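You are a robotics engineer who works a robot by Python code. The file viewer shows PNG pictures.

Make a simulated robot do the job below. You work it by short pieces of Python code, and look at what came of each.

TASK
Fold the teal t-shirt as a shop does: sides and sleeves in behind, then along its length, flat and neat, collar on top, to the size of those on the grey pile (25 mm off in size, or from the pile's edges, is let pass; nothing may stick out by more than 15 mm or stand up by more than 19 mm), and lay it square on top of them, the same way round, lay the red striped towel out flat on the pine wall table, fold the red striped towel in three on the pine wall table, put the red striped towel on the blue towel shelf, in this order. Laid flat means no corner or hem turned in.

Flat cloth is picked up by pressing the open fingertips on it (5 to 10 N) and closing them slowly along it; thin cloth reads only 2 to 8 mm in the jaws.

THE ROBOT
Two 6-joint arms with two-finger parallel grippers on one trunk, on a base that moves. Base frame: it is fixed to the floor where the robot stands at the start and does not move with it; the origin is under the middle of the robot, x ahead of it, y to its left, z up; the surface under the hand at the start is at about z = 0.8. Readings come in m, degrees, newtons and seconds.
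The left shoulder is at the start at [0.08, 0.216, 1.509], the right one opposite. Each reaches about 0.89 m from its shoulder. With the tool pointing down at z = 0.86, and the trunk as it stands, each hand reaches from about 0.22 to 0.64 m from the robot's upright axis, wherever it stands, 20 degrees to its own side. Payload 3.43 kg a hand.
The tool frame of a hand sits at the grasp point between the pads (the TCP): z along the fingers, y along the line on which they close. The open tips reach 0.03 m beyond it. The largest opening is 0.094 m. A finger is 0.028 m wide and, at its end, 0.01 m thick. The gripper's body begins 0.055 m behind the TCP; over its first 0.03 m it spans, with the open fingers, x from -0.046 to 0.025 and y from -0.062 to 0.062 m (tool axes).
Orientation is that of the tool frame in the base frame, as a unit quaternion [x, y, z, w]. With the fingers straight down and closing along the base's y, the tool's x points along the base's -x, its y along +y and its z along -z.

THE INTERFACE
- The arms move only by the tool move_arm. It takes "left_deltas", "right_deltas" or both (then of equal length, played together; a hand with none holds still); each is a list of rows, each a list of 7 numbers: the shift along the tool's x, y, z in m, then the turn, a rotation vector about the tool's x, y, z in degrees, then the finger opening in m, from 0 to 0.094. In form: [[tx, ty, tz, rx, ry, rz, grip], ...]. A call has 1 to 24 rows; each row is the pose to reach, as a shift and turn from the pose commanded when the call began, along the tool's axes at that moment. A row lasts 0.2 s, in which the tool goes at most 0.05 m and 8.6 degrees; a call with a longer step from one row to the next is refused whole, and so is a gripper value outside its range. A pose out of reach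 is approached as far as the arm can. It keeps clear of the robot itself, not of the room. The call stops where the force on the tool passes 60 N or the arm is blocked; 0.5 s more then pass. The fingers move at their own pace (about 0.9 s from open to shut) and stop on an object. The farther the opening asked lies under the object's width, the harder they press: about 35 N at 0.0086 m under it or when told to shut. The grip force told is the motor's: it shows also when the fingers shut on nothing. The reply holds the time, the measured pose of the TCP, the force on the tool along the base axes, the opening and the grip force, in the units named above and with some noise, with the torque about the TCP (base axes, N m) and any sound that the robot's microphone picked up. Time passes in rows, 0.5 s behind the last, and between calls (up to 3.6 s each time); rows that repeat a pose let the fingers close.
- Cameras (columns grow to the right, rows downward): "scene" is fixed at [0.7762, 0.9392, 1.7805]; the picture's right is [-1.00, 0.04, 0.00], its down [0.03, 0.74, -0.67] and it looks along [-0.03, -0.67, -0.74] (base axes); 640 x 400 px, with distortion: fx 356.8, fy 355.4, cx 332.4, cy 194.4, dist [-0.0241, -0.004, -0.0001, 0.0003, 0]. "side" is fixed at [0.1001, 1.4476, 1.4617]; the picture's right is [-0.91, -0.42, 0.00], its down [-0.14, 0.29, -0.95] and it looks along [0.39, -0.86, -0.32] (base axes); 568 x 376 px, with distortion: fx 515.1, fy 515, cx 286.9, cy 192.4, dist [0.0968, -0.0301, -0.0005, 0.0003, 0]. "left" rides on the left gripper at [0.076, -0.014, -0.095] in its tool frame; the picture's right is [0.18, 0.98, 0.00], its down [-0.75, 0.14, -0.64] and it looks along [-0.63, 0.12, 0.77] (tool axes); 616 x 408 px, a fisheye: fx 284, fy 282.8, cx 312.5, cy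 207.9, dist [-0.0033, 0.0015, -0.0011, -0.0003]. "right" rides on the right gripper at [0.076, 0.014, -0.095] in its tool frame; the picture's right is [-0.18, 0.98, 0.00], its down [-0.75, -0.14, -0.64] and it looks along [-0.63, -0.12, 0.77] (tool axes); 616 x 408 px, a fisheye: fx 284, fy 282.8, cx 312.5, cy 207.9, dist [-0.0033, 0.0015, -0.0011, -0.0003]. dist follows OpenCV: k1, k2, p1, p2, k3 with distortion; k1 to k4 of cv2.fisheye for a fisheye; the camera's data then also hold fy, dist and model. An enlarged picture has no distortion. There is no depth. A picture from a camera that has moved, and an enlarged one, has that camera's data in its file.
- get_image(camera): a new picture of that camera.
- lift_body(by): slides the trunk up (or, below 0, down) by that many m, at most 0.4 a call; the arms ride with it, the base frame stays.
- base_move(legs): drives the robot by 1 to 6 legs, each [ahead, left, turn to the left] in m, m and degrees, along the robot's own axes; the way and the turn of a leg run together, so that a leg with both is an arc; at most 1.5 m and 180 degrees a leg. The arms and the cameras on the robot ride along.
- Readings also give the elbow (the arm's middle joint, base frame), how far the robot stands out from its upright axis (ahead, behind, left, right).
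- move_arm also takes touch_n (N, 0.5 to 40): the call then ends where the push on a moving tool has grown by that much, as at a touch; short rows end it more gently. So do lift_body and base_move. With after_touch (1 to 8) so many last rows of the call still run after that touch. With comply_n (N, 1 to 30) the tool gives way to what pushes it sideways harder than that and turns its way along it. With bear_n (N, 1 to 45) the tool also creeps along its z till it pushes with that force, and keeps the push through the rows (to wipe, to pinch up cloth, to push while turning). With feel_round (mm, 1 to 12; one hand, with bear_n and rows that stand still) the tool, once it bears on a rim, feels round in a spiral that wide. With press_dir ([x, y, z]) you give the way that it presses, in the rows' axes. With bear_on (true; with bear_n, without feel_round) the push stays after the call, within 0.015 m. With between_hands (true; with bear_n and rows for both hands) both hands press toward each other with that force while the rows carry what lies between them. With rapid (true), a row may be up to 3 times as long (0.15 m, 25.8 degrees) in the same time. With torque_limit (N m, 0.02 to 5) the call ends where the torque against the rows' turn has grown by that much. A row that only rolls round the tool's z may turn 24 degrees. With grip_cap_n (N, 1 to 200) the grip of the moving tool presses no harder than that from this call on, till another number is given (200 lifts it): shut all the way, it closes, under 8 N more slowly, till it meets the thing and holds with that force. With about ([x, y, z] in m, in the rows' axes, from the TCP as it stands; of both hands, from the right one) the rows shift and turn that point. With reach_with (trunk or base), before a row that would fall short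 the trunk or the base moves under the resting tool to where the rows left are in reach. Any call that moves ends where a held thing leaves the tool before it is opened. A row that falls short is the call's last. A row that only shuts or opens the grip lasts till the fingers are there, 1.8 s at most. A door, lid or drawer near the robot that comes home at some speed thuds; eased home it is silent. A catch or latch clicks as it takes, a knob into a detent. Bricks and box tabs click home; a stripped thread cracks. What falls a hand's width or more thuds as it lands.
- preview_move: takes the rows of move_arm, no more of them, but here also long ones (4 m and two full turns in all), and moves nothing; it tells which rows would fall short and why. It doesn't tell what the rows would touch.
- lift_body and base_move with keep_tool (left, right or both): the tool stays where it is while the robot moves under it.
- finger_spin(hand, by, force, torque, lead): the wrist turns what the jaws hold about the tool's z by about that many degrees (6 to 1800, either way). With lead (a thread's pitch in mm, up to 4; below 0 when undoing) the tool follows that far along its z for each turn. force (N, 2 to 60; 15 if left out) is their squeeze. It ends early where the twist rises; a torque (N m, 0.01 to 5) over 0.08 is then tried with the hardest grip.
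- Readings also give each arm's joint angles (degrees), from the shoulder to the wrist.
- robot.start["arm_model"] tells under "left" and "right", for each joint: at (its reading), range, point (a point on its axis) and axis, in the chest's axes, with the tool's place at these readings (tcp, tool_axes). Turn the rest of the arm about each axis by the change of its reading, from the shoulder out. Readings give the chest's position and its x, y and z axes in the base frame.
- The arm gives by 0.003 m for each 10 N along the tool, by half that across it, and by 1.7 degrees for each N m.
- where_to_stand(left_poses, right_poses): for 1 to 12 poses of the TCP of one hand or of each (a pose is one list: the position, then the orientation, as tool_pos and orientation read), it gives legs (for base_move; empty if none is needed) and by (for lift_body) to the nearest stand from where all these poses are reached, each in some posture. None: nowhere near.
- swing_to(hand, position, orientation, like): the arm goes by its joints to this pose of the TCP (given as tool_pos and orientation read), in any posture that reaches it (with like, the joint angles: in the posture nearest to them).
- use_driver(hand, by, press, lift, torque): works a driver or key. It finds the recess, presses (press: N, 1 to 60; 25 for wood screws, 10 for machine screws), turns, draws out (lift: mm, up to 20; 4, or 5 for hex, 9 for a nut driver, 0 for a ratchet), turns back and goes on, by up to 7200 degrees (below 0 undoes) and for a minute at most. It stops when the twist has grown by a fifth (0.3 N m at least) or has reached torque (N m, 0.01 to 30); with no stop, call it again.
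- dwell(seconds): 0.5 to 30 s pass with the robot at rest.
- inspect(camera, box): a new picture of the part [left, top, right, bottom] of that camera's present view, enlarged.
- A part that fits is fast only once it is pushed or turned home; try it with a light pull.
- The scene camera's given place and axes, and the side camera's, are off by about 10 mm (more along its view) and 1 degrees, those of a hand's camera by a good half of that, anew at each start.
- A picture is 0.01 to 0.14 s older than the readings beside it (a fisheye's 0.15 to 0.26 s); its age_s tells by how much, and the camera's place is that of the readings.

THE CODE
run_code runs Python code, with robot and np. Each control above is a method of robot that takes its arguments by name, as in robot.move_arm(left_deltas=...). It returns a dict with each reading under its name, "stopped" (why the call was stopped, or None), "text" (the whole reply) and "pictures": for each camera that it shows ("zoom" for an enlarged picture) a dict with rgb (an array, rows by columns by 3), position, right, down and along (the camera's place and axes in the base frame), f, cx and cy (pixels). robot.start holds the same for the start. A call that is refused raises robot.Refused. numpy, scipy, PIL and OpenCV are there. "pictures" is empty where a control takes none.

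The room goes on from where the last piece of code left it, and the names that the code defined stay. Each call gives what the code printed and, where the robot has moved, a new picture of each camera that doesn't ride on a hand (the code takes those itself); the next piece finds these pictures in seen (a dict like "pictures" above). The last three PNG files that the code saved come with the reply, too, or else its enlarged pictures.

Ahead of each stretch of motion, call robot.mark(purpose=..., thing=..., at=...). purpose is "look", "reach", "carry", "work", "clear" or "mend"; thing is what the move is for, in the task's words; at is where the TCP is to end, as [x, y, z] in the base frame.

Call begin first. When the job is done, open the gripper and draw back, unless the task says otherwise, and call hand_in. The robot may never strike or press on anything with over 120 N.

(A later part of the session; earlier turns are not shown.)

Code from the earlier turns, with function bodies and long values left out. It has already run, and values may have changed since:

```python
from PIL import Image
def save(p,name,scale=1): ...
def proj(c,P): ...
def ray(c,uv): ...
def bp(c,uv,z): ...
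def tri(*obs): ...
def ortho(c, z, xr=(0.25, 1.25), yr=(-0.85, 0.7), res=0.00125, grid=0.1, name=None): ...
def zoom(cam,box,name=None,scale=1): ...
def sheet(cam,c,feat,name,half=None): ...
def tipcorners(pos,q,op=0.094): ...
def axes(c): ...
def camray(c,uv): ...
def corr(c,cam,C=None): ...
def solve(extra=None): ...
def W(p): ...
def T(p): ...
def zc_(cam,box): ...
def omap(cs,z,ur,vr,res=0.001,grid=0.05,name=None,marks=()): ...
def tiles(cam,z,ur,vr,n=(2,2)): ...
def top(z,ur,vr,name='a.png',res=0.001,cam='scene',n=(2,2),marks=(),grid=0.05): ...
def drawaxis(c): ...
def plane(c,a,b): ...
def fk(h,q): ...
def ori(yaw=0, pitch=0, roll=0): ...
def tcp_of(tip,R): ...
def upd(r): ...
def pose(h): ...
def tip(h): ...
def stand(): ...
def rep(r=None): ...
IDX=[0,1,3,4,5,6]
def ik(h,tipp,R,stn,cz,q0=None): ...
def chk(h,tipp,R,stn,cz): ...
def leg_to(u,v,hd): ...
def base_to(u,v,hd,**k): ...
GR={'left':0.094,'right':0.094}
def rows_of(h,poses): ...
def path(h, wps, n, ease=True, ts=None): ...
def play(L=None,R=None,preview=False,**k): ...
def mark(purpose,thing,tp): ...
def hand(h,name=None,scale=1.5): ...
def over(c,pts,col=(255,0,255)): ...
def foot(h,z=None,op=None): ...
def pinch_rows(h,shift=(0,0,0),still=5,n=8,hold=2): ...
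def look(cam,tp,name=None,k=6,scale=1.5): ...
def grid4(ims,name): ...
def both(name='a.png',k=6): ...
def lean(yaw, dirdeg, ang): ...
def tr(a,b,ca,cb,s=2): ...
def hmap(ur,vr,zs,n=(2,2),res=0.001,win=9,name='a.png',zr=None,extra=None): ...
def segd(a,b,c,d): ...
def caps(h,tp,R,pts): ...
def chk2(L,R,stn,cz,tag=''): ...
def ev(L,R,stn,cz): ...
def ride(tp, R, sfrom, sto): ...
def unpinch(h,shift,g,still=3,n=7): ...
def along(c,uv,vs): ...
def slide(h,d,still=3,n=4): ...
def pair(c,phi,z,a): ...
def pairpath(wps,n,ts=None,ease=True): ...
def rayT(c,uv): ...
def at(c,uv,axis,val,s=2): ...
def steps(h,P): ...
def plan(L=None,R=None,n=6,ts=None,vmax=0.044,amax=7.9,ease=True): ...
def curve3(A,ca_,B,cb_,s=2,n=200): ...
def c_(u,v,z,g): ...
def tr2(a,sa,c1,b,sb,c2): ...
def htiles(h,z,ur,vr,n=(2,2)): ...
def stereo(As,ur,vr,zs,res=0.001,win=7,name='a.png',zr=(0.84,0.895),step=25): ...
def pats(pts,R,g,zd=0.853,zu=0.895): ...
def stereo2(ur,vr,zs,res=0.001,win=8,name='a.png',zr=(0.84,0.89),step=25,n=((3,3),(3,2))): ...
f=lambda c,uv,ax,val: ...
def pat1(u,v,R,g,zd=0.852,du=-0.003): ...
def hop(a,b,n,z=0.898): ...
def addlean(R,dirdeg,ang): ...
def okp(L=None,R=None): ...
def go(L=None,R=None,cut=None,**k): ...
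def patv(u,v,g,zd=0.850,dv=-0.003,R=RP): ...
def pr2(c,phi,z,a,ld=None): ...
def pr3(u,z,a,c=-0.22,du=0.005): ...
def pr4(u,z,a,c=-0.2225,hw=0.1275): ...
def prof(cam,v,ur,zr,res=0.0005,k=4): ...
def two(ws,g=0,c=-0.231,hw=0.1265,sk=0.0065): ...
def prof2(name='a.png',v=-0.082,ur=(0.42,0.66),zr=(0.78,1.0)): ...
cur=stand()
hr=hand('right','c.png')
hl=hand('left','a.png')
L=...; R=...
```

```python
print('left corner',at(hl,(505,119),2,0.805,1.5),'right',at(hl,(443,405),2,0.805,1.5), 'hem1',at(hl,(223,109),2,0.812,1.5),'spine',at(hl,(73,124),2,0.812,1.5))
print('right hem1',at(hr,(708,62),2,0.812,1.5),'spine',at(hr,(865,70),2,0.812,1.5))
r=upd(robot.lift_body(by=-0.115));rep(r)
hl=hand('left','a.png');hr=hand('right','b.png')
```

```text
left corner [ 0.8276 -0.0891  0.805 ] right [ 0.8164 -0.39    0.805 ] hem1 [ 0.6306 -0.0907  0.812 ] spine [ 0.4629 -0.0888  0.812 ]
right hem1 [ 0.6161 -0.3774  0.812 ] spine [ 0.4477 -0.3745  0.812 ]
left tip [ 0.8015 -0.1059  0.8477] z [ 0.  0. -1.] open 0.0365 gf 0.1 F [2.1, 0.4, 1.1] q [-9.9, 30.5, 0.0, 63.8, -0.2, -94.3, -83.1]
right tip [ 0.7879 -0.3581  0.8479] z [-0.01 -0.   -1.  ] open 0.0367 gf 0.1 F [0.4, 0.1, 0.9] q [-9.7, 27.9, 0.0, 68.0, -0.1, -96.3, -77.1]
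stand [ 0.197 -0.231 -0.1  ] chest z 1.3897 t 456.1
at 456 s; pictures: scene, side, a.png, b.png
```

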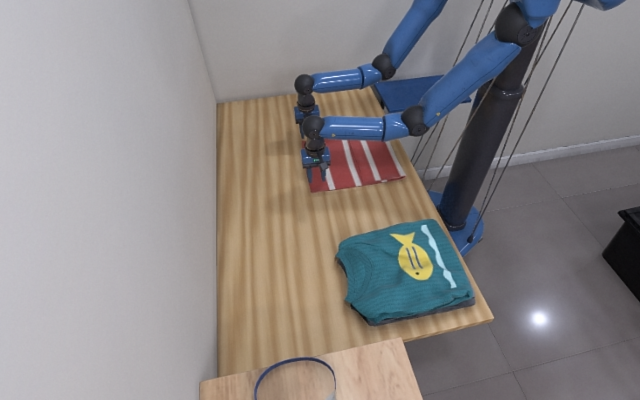

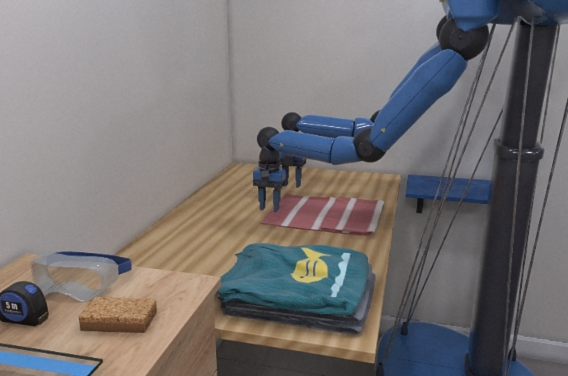

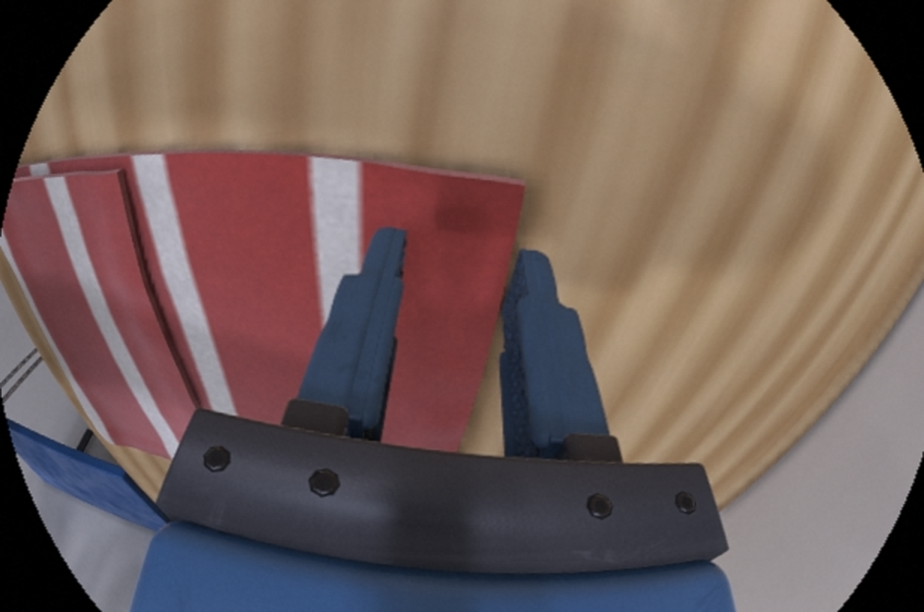

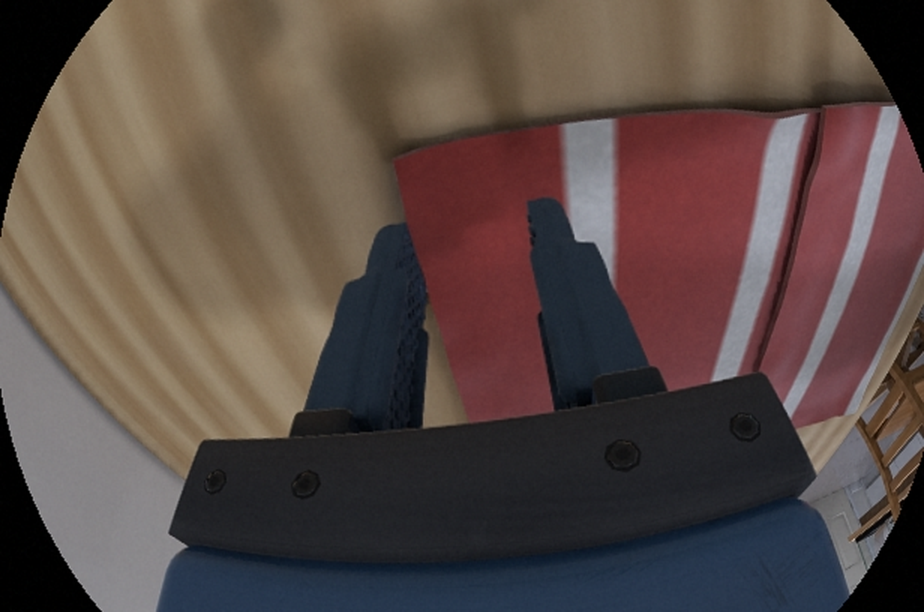

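```python
cl=at(hl,(524,186),2,0.805,1.5);cl2=at(hl,(500,320),2,0.805,1.5);cr=at(hr,(394,161),2,0.805,1.5);cr2=at(hr,(436,320),2,0.805,1.5)
print(cl,cl2,cr,cr2)
vl=cl[1]-0.022;vr_=cr[1]+0.022
ul=np.interp(vl,[cl2[1],cl[1]],[cl2[0],cl[0]]);ur_=np.interp(vr_,[cr[1],cr2[1]],[cr[0],cr2[0]])
pl=np.array([ul-0.006,vl,0.808]);pr_=np.array([ur_-0.006,vr_,0.808]);print(pl,pr_)
RL=lean(-91,0,2);RR=lean(86,0,2)
Lp,Rp=plan([(pl+[-0.003,0,0.016],RL,0.036),(pl,RL,0.036)],[(pr_+[-0.003,0,0.016],RR,0.036),(pr_,RR,0.036)],n=4)
r=go(Lp,Rp)
hl=hand('left','a.png');hr=hand('right','b.png')
```

```text
[ 0.8274 -0.0905  0.805 ] [ 0.8305 -0.1654  0.805 ] [ 0.8126 -0.3792  0.805 ] [ 0.8204 -0.2933  0.805 ]
[ 0.82231055 -0.1125      0.808     ] [ 0.80859767 -0.3572      0.808     ]
every row is in reach
left tip [ 0.8214 -0.1125  0.8071] z [-0.04  0.   -1.  ] open 0.0365 gf 0.0 F [0.5, 0.5, 2.0] q [-10.1, 39.0, 0.0, 41.5, 0.2, -82.6, -81.0]
right tip [ 0.8093 -0.357   0.8075] z [-0.03  0.   -1.  ] open 0.0367 gf 0.1 F [0.2, -1.4, 0.4] q [-9.3, 34.5, 0.0, 49.7, 0.3, -85.6, -77.0]
stand [ 0.197 -0.231 -0.1  ] chest z 1.3897 t 457.4
at 457 s; pictures: scene, side, a.png, b.png
```

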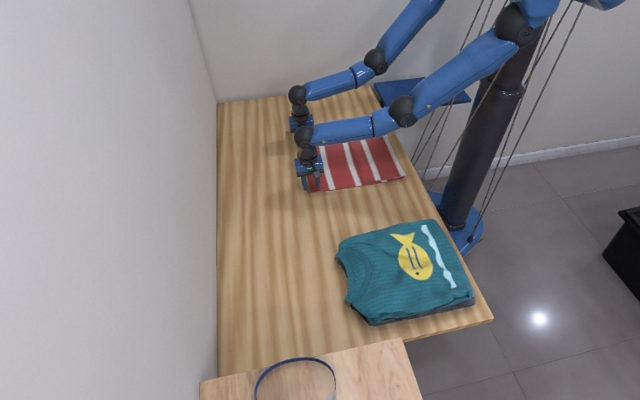

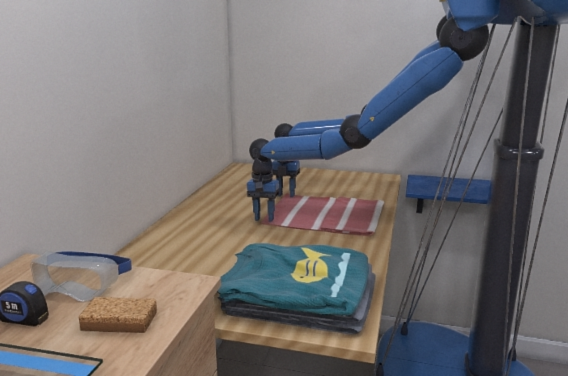

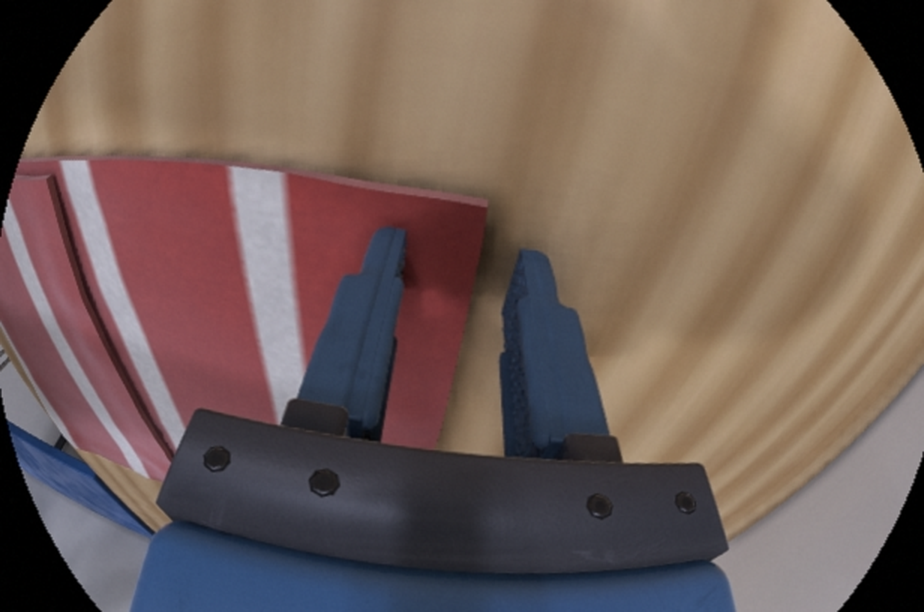

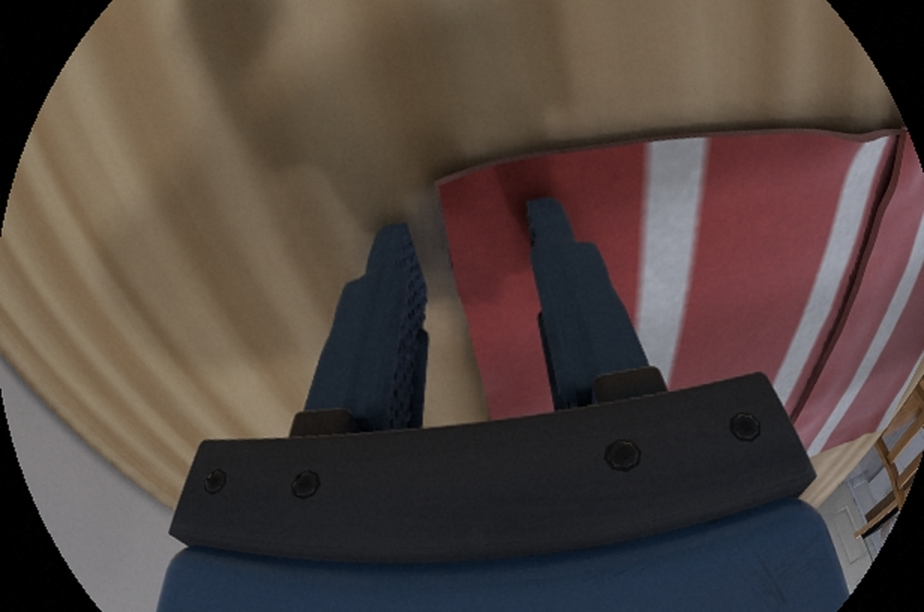

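```python
r=play(pinch_rows('left',(-0.016,0,0),still=4),pinch_rows('right',(-0.016,0.001,0),still=4),bear_n=8)
GR['left']=GR['right']=0
def jaws():
    z=robot.inspect(camera='left',box=[255,115,375,205])['pictures']['zoom'];a=np.clip(z['rgb']*1.3,0,255).astype(np.uint8)
    z=robot.inspect(camera='right',box=[250,100,370,190])['pictures']['zoom'];b=np.clip(z['rgb']*1.6,0,255).astype(np.uint8)
    Image.fromarray(np.hstack([a,b])).save('a.png')
jaws()
z=look('side',(0.8,-0.22,0.82),'b.png',k=4)
```

```text
left tip [ 0.8065 -0.1127  0.8045] z [-0.04 -0.   -1.  ] open 0.0073 gf 12.3 F [3.9, 1.0, 8.0] q [-10.2, 35.2, 0.0, 47.7, 0.5, -84.9, -80.9]
right tip [ 0.7945 -0.3554  0.8035] z [-0.02  0.   -1.  ] open 0.0048 gf 8.1 F [3.3, 1.9, 8.3] q [-9.7, 31.1, 0.0, 54.7, 0.4, -86.9, -76.7]
stand [ 0.197 -0.231 -0.1  ] chest z 1.3897 t 460.3
at 460 s; pictures: scene, side, a.png, b.png
```

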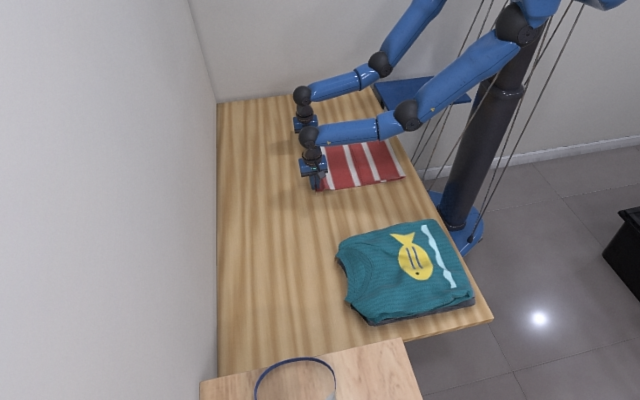

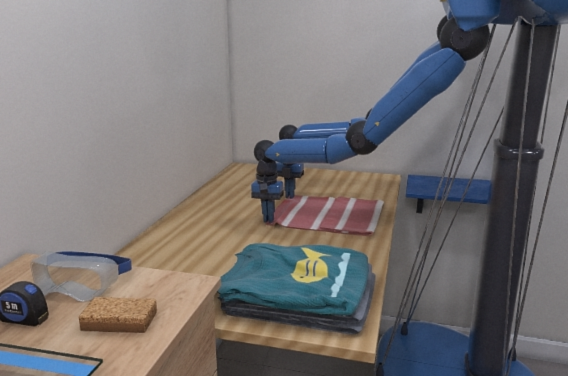

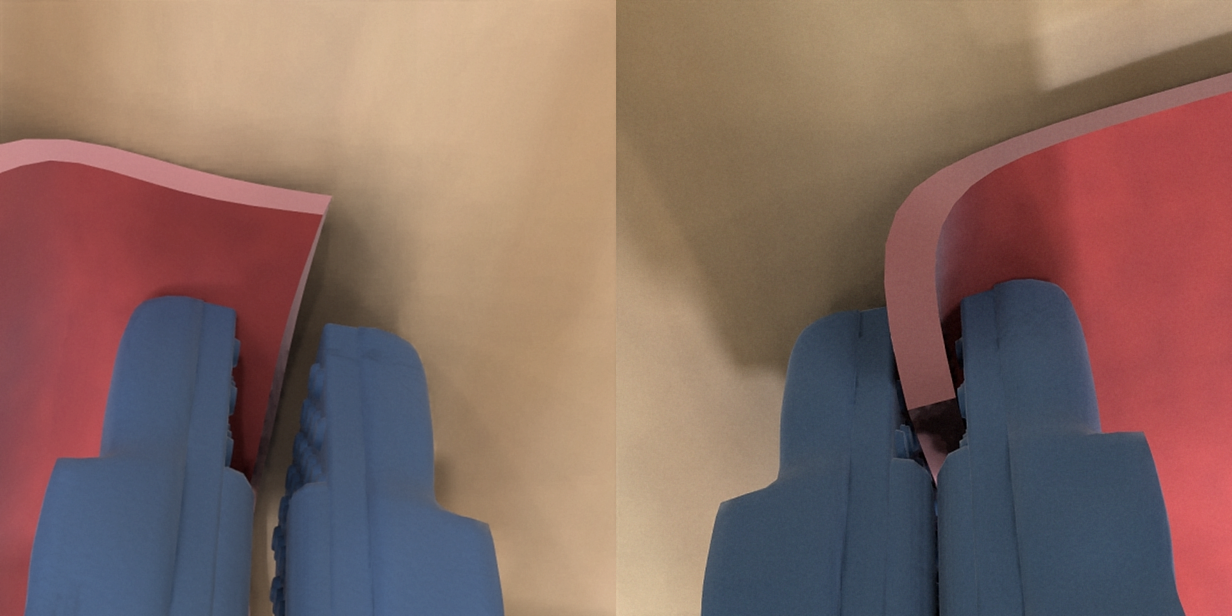

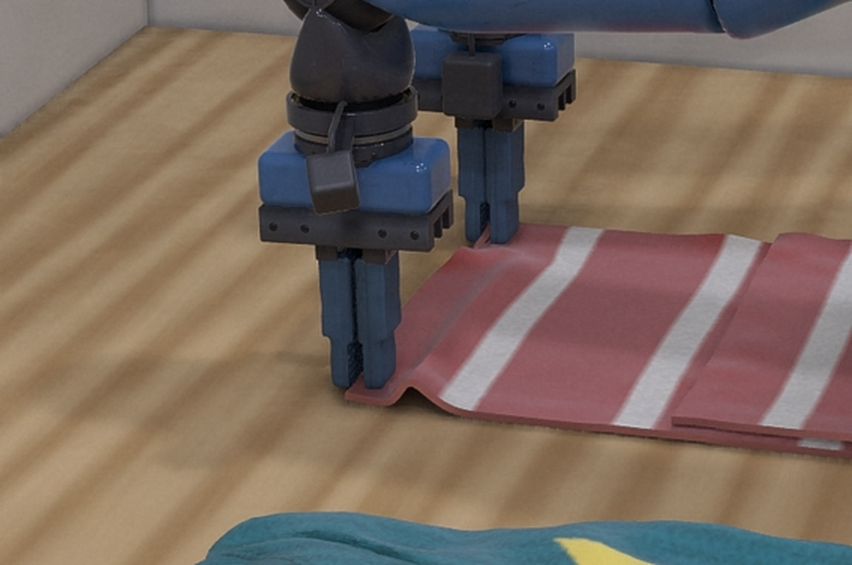

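```python
mark('mend','red striped towel',(0.821,-0.1125,0.808))
p=tip('left');Rl=pose('left')[1];R2=lean(-91,0,2.5)
rows=[(p+[0.005,0,0],Rl,0),(p+[0.012,0,0],Rl,0),(p+[0.018,0,0],Rl,0),(p+[0.019,0,0.004],Rl,0),(p+[0.019,0,0.010],R2,0.012),(p+[0.016,0,0.011],R2,0.036),(p+[0.015,0,0.010],R2,0.036)]
r=play(rows,None)
hl=hand('left','a.png');z=look('side',(0.8,-0.22,0.82),'b.png',k=4)
```

```text
left tip [ 0.8203 -0.1126  0.8102] z [-0.04  0.   -1.  ] open 0.0361 gf 0.1 F [-0.2, -0.2, 1.9] q [-10.1, 39.0, 0.0, 41.8, 0.1, -83.3, -81.1]
right tip [ 0.7936 -0.3553  0.8034] z [-0.02  0.   -1.  ] open 0.0048 gf 8.1 F [0.4, 1.2, 8.8] q [-9.7, 31.0, 0.0, 54.9, 0.4, -87.1, -76.7]
stand [ 0.197 -0.231 -0.1  ] chest z 1.3897 t 462.5
at 463 s; pictures: scene, side, a.png, b.png
```

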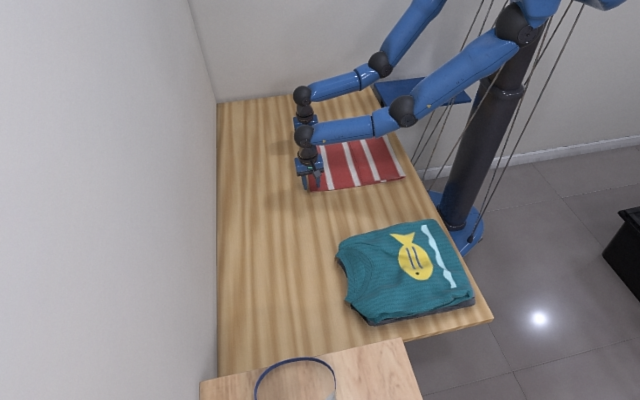

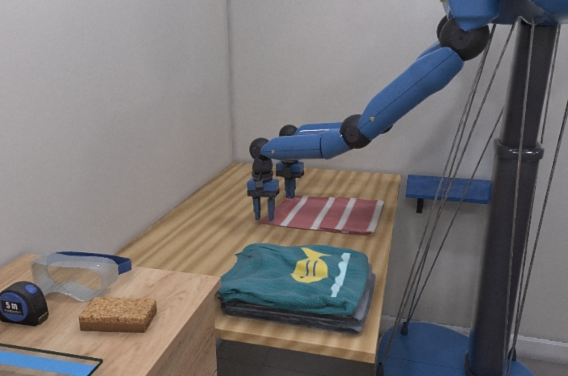

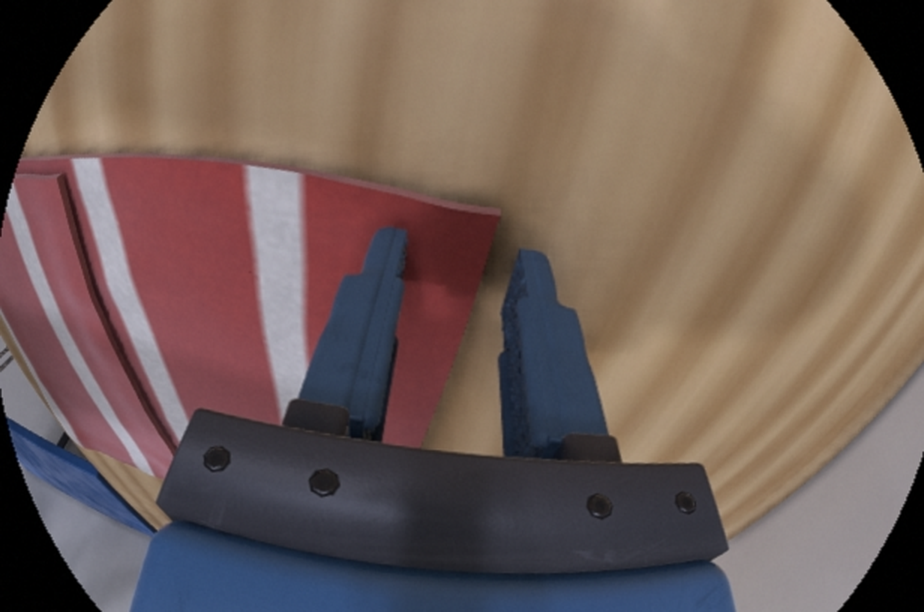

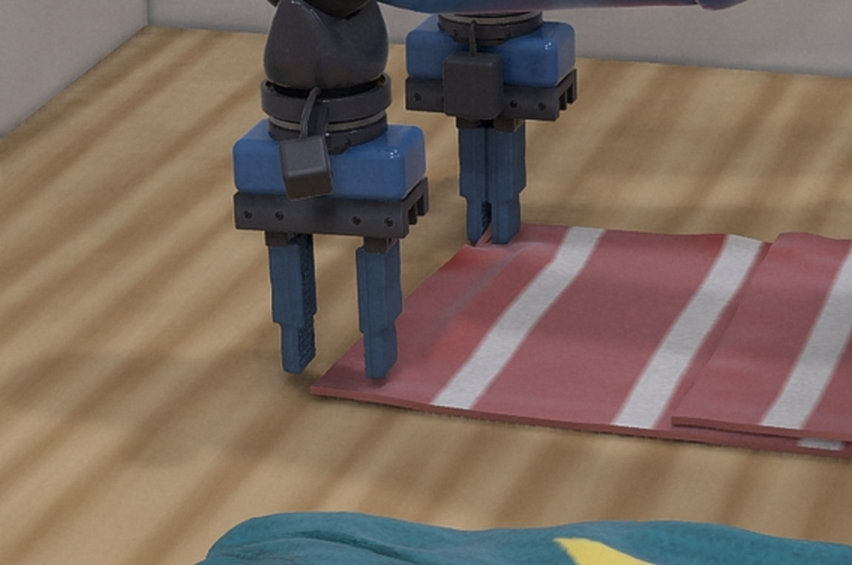

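```python
r=play(pinch_rows('left',(-0.015,0,0),still=6,n=9),None,bear_n=11)
GR['left']=0
jaws()
z=look('side',(0.8,-0.22,0.82),'b.png',k=4)
```

```text
left tip [ 0.8077 -0.1131  0.8031] z [-0.04 -0.   -1.  ] open 0.004 gf 35.0 F [1.4, 1.4, 9.2] q [-10.2, 35.9, 0.0, 46.2, 0.6, -84.2, -81.0]
right tip [ 0.7934 -0.3552  0.8035] z [-0.02  0.   -1.  ] open 0.0046 gf 7.4 F [1.3, 1.9, 7.9] q [-9.7, 31.0, 0.0, 54.8, 0.4, -87.0, -76.7]
stand [ 0.197 -0.231 -0.1  ] chest z 1.3897 t 466.2
at 466 s; pictures: scene, side, a.png, b.png
```

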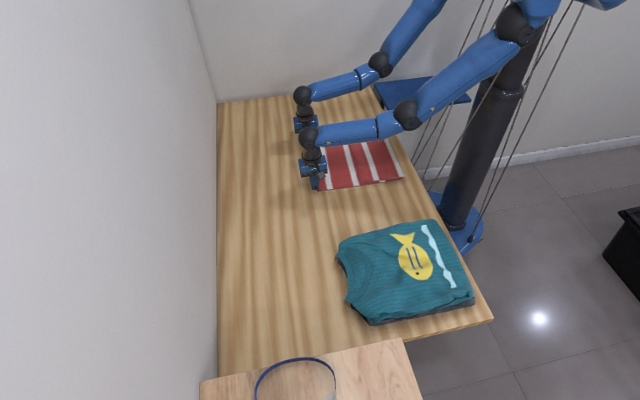

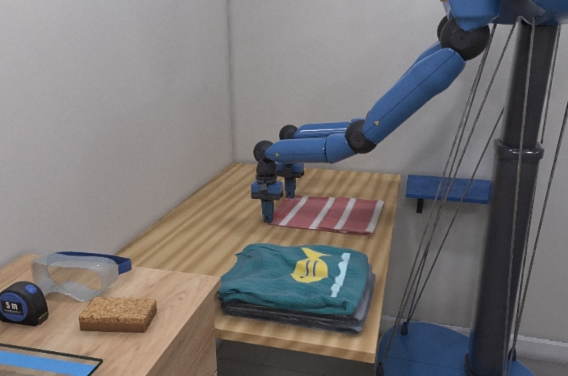

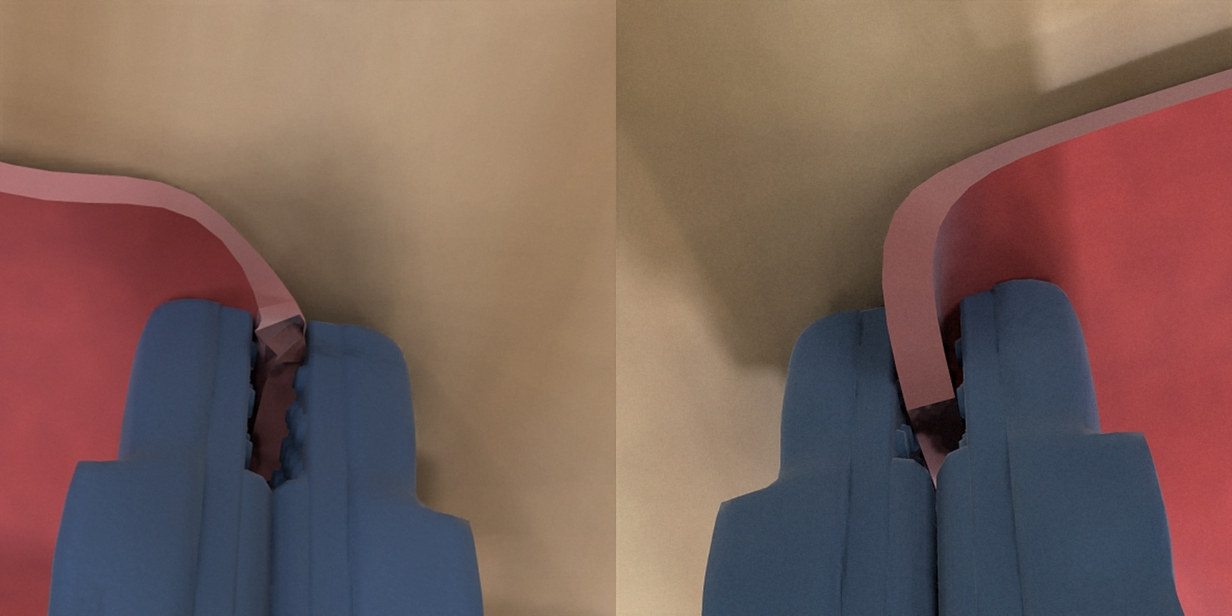

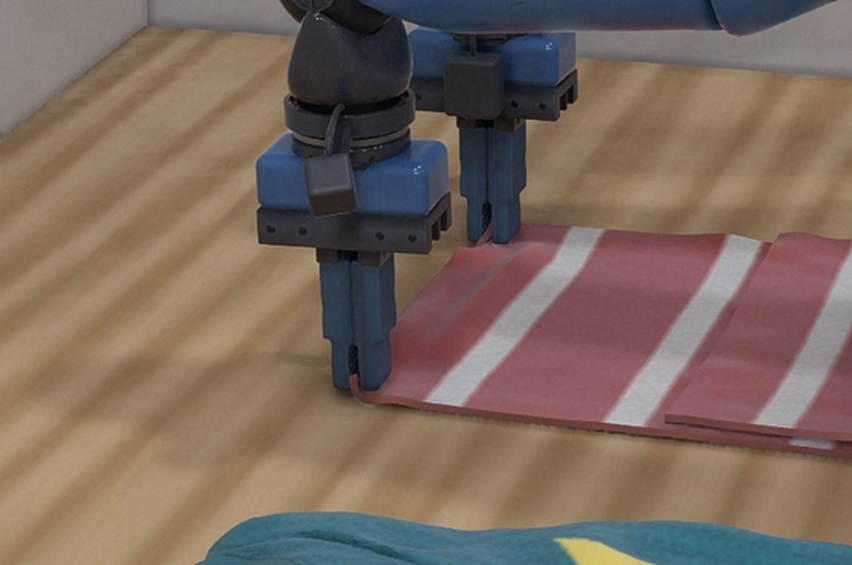

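```python
prof2(ur=(0.44,0.86),zr=(0.78,0.86),v=-0.085)
im=top(0.81,(0.40,0.90),(-0.45,0.0),'b.png',res=0.0007)
```

```text
Traceback (most recent call last):
  File "code188", line 1, in <module>
    prof2(ur=(0.44,0.86),zr=(0.78,0.86),v=-0.085)
    ~~~~~^^^^^^^^^^^^^^^^^^^^^^^^^^^^^^^^^^^^^^^^
  File "code176", line 11, in prof2
    a=prof('side',v,ur,zr);b=prof('scene',v,ur,zr);im=np.hstack([a,b]);Image.fromarray(im).resize((int(im.shape[1]*1.5),int(im.shape[0]*1.5))).save(name)
  File "code175", line 10, in prof
    j=int((ur[1]-u)/res);im[:,j]=(im[:,j]*0.6+np.array([102,102,0])).astype(np.uint8);cv2.putText(im,'%d'%round(u*100),(j+1,10),0,0.35,(255,255,0),1)
                                  ~~^^^^^
IndexError: index 840 is out of bounds for axis 1 with size 840
at 466 s; pictures: 1139_zoom.png
```

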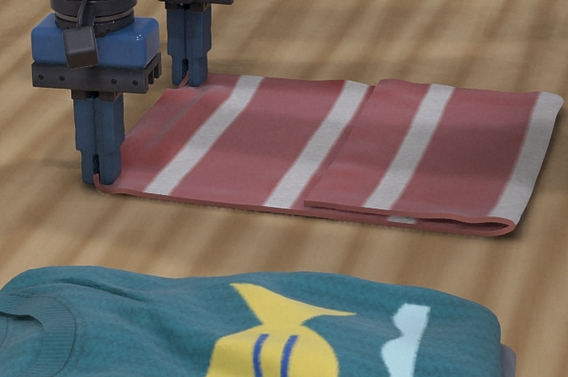

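```python
prof2(ur=(0.445,0.845),zr=(0.785,0.865),v=-0.085)
im=top(0.81,(0.40,0.90),(-0.45,0.0),'b.png',res=0.0007)
```

```text
at 466 s; pictures: b.png
```

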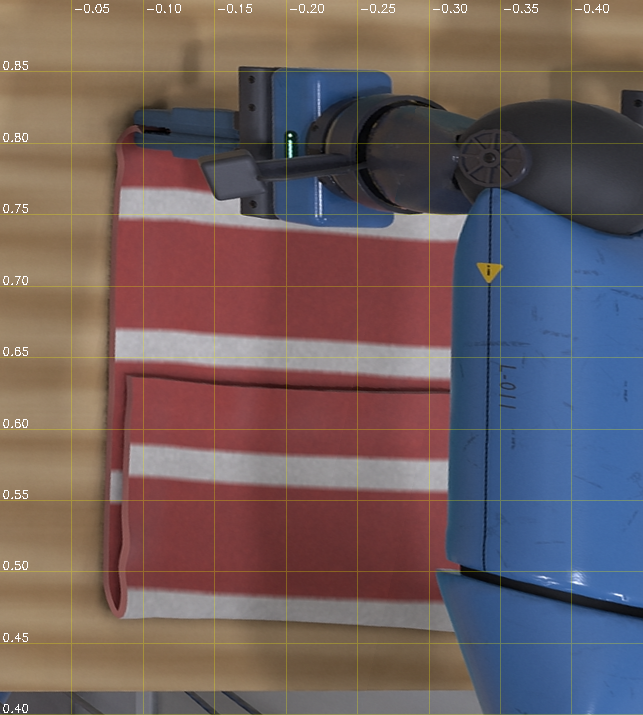

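```python
mark('work','red striped towel',(0.489,-0.105,0.832))
ws=[((0.778,0.85,4),0.0075,-0.2335,0.1215),((0.732,0.905,11),0.008,-0.233,0.122),((0.686,0.948,16),0.0085,-0.232,0.1225),((0.646,0.963,19),0.0085,-0.231,0.123),((0.61,0.949,22),0.009,-0.2305,0.123),((0.566,0.919,26),0.009,-0.23,0.1235),((0.531,0.884,30),0.0095,-0.229,0.1235),((0.508,0.856,33),0.01,-0.229,0.1235)]
L=[];R=[]
for w,sk,c,hw in ws:
    a,b=two([w],c=c,hw=hw,sk=sk);L+=a;R+=b
Lp,Rp=plan(L,R,n=20);print(len(Lp));r=go(Lp,Rp)
prof2(ur=(0.445,0.705),zr=(0.785,0.905),v=-0.085)
im=top(0.815,(0.40,0.75),(-0.45,0.0),'b.png',res=0.0006)
hr=hand('right','c.png')
```

```text
20
every row is in reach
left tip [ 0.515  -0.1048  0.8518] z [ 0.53 -0.04 -0.85] open 0.0038 gf 34.9 F [0.4, 0.9, 1.3] q [-34.6, -35.2, 0.0, 127.9, -17.1, -64.9, -57.0]
right tip [ 0.497  -0.3521  0.8547] z [ 0.54 -0.05 -0.84] open 0.0038 gf 4.4 F [2.7, 1.3, -1.2] q [-47.4, -34.9, 0.0, 128.2, -26.4, -73.8, -35.1]
stand [ 0.197 -0.231 -0.1  ] chest z 1.3897 t 470.7
at 471 s; pictures: scene, side, a.png, b.png, c.png
```

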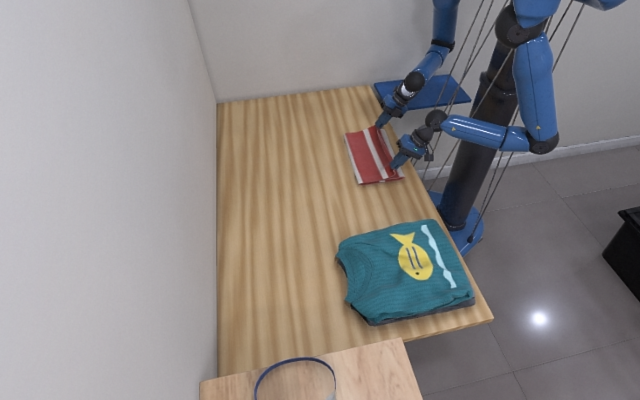

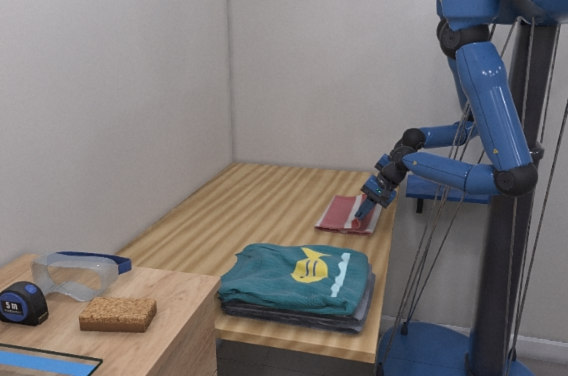

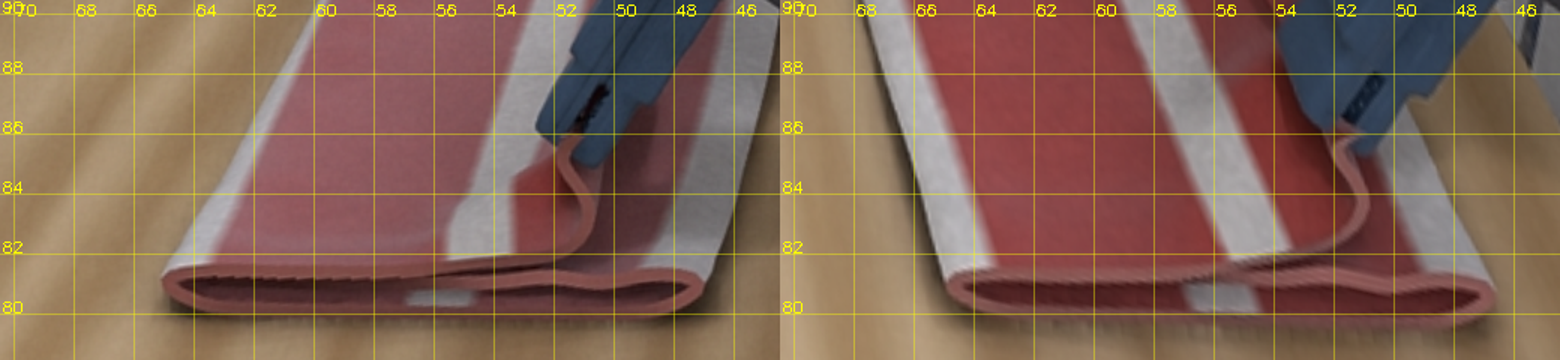

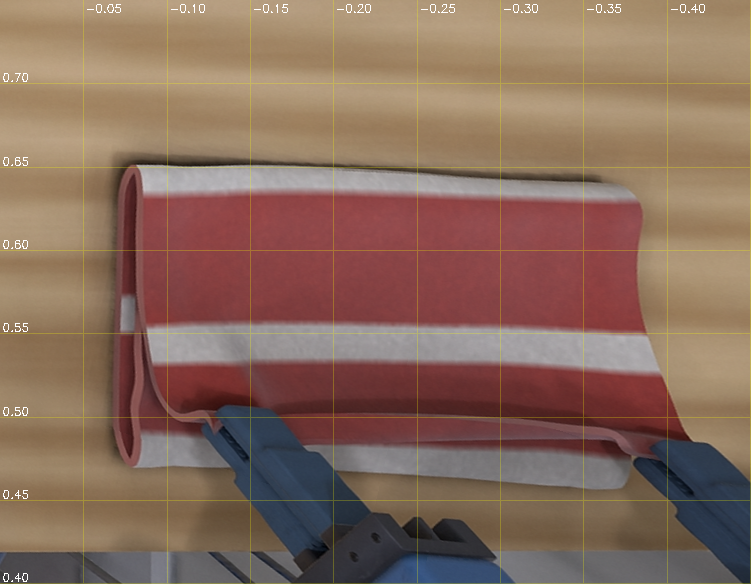

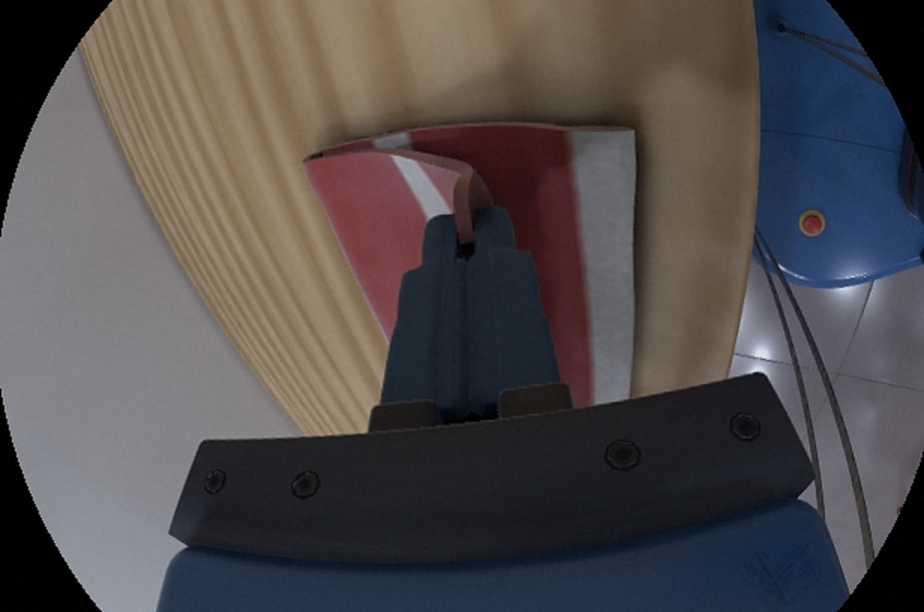

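```python
ws=[((0.498,0.846,34),0.009),((0.487,0.837,35),0.009),((0.480,0.832,36),0.0095),((0.478,0.831,36),0.0095),((0.478,0.831,36,0.016),0.0095),
    ((0.476,0.832,36,0.016),0.0095),((0.470,0.835,35,0.016),0.009),((0.460,0.841,33,0.018),0.009),((0.448,0.851,29,0.022),0.008),((0.440,0.866,23,0.03),0.008),((0.44,0.88,17,0.036),0.007),((0.446,0.888,12,0.04),0.007)]
L=[];R=[]
for w,sk in ws:
    a,b=two([w],c=-0.2275,hw=0.1235,sk=sk);L+=a;R+=b
if okp(L,R):
    r=play(L[:5],R[:5])
    mark('clear','red striped towel',(0.453,-0.104,0.888))
    r=play(L[5:],R[5:])
prof2(ur=(0.425,0.685),zr=(0.785,0.905),v=-0.085)
im=top(0.815,(0.40,0.75),(-0.45,0.0),'b.png',res=0.0006)
hr=hand('right','c.png')
```

```text
right hand would fall short: row 7, 8, 9 (row 7: the arm would meet the robot's body; short by 0.007 m and 1.0 degrees; another posture of the arm reaches the last pose; with reach_with the robot looks for a place from which the rows are in reach)
at 471 s; pictures: scene, side, a.png, b.png, c.png
```

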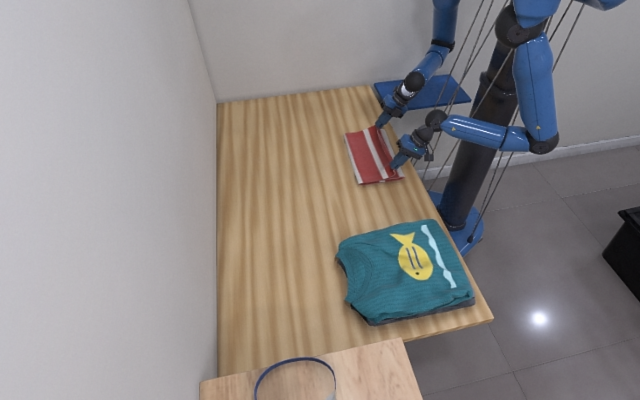

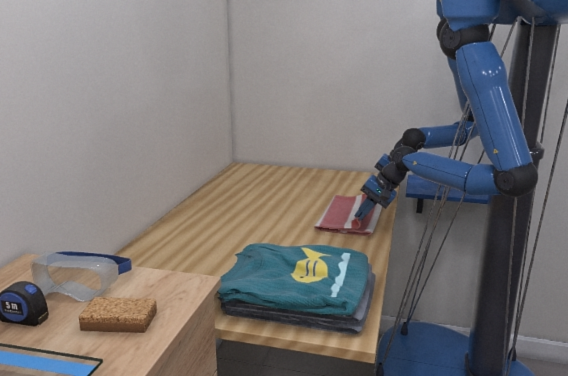

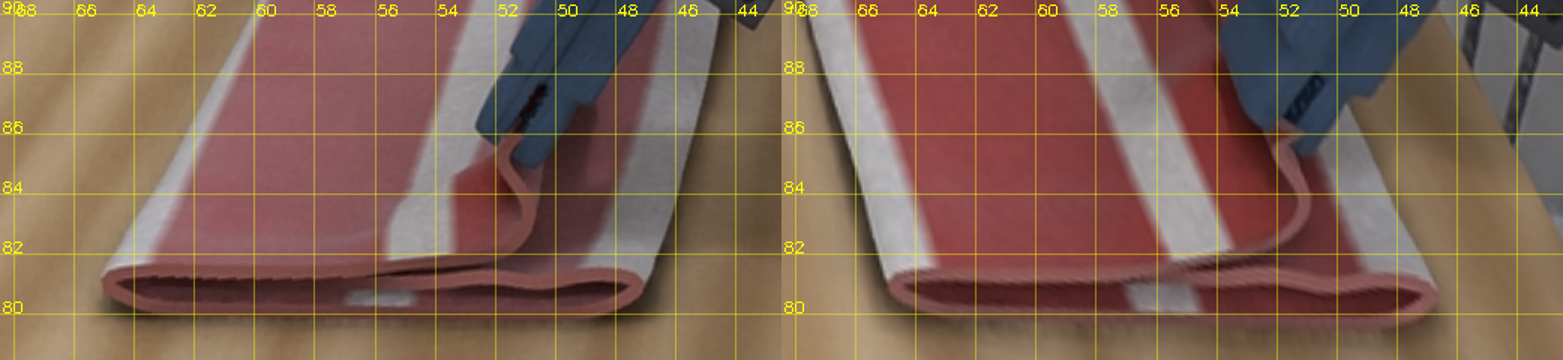

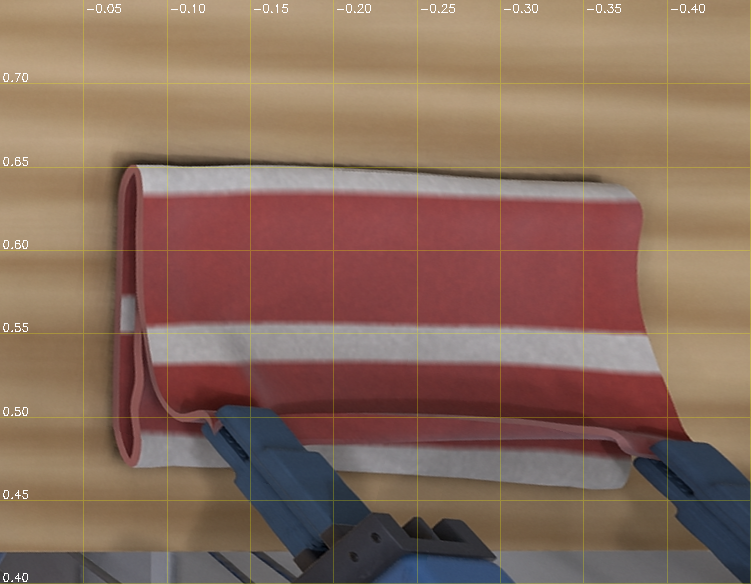

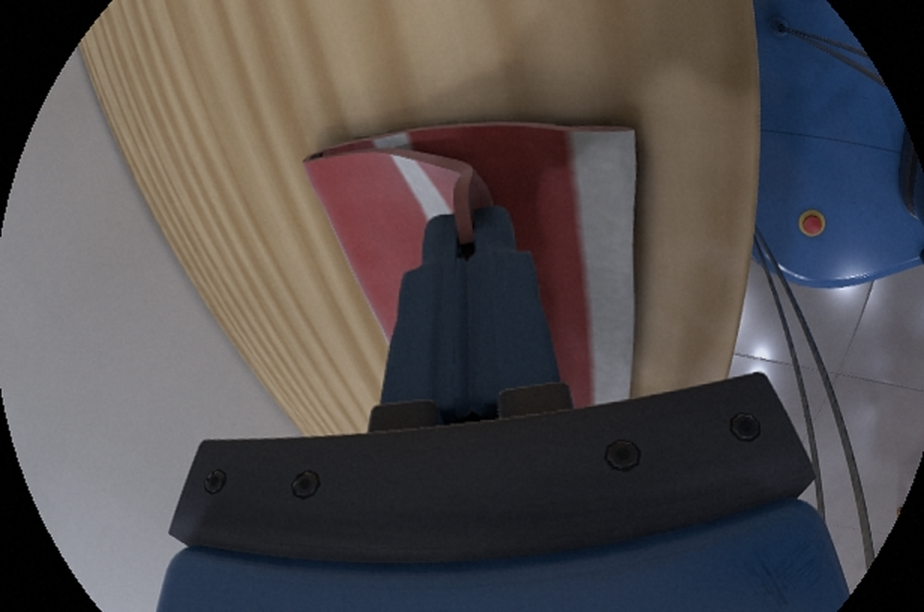

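```python
ws=[((0.498,0.846,32),0.009),((0.487,0.837,31),0.009),((0.480,0.832,30),0.0095),((0.478,0.831,30),0.0095),((0.478,0.831,30,0.016),0.0095),
    ((0.476,0.832,29,0.016),0.0095),((0.470,0.835,27,0.016),0.009),((0.461,0.841,24,0.018),0.009),((0.451,0.851,20,0.022),0.008),((0.446,0.864,15,0.03),0.008),((0.446,0.876,11,0.036),0.007),((0.45,0.884,8,0.04),0.007)]
L=[];R=[]
for w,sk in ws:
    a,b=two([w],c=-0.2275,hw=0.1235,sk=sk);L+=a;R+=b
if okp(L,R):
    r=play(L[:5],R[:5])
    mark('clear','red striped towel',(0.457,-0.104,0.884))
    r=play(L[5:],R[5:])
    prof2(ur=(0.425,0.685),zr=(0.785,0.905),v=-0.085)
    im=top(0.815,(0.40,0.75),(-0.45,0.0),'b.png',res=0.0006)
    hr=hand('right','c.png')
```

```text
every row is in reach
left tip [ 0.4883 -0.1041  0.8309] z [ 0.5  -0.03 -0.86] open 0.0158 gf 0.2 F [0.3, 1.6, 0.9] q [-40.7, -37.5, 0.0, 125.9, -19.6, -64.6, -48.8]
right tip [ 0.4691 -0.351   0.8304] z [ 0.5  -0.04 -0.87] open 0.0158 gf 0.1 F [3.0, 1.2, 0.3] q [-53.3, -36.8, 0.0, 125.7, -26.1, -73.5, -28.1]
stand [ 0.197 -0.231 -0.1  ] chest z 1.3897 t 472.1
left tip [ 0.4573 -0.1042  0.8842] z [ 0.14 -0.01 -0.99] open 0.0397 gf 0.1 F [0.1, 0.6, 0.8] q [-30.1, -28.4, 0.0, 136.5, -3.5, -100.9, -64.1]
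right tip [ 0.4423 -0.3513  0.8846] z [ 0.14 -0.   -0.99] open 0.0397 gf 0.0 F [0.2, 1.3, -1.5] q [-35.4, -30.0, 0.0, 137.4, -5.0, -100.9, -52.4]
stand [ 0.197 -0.231 -0.1  ] chest z 1.3897 t 474.2
at 474 s; pictures: scene, side, a.png, b.png, c.png
```

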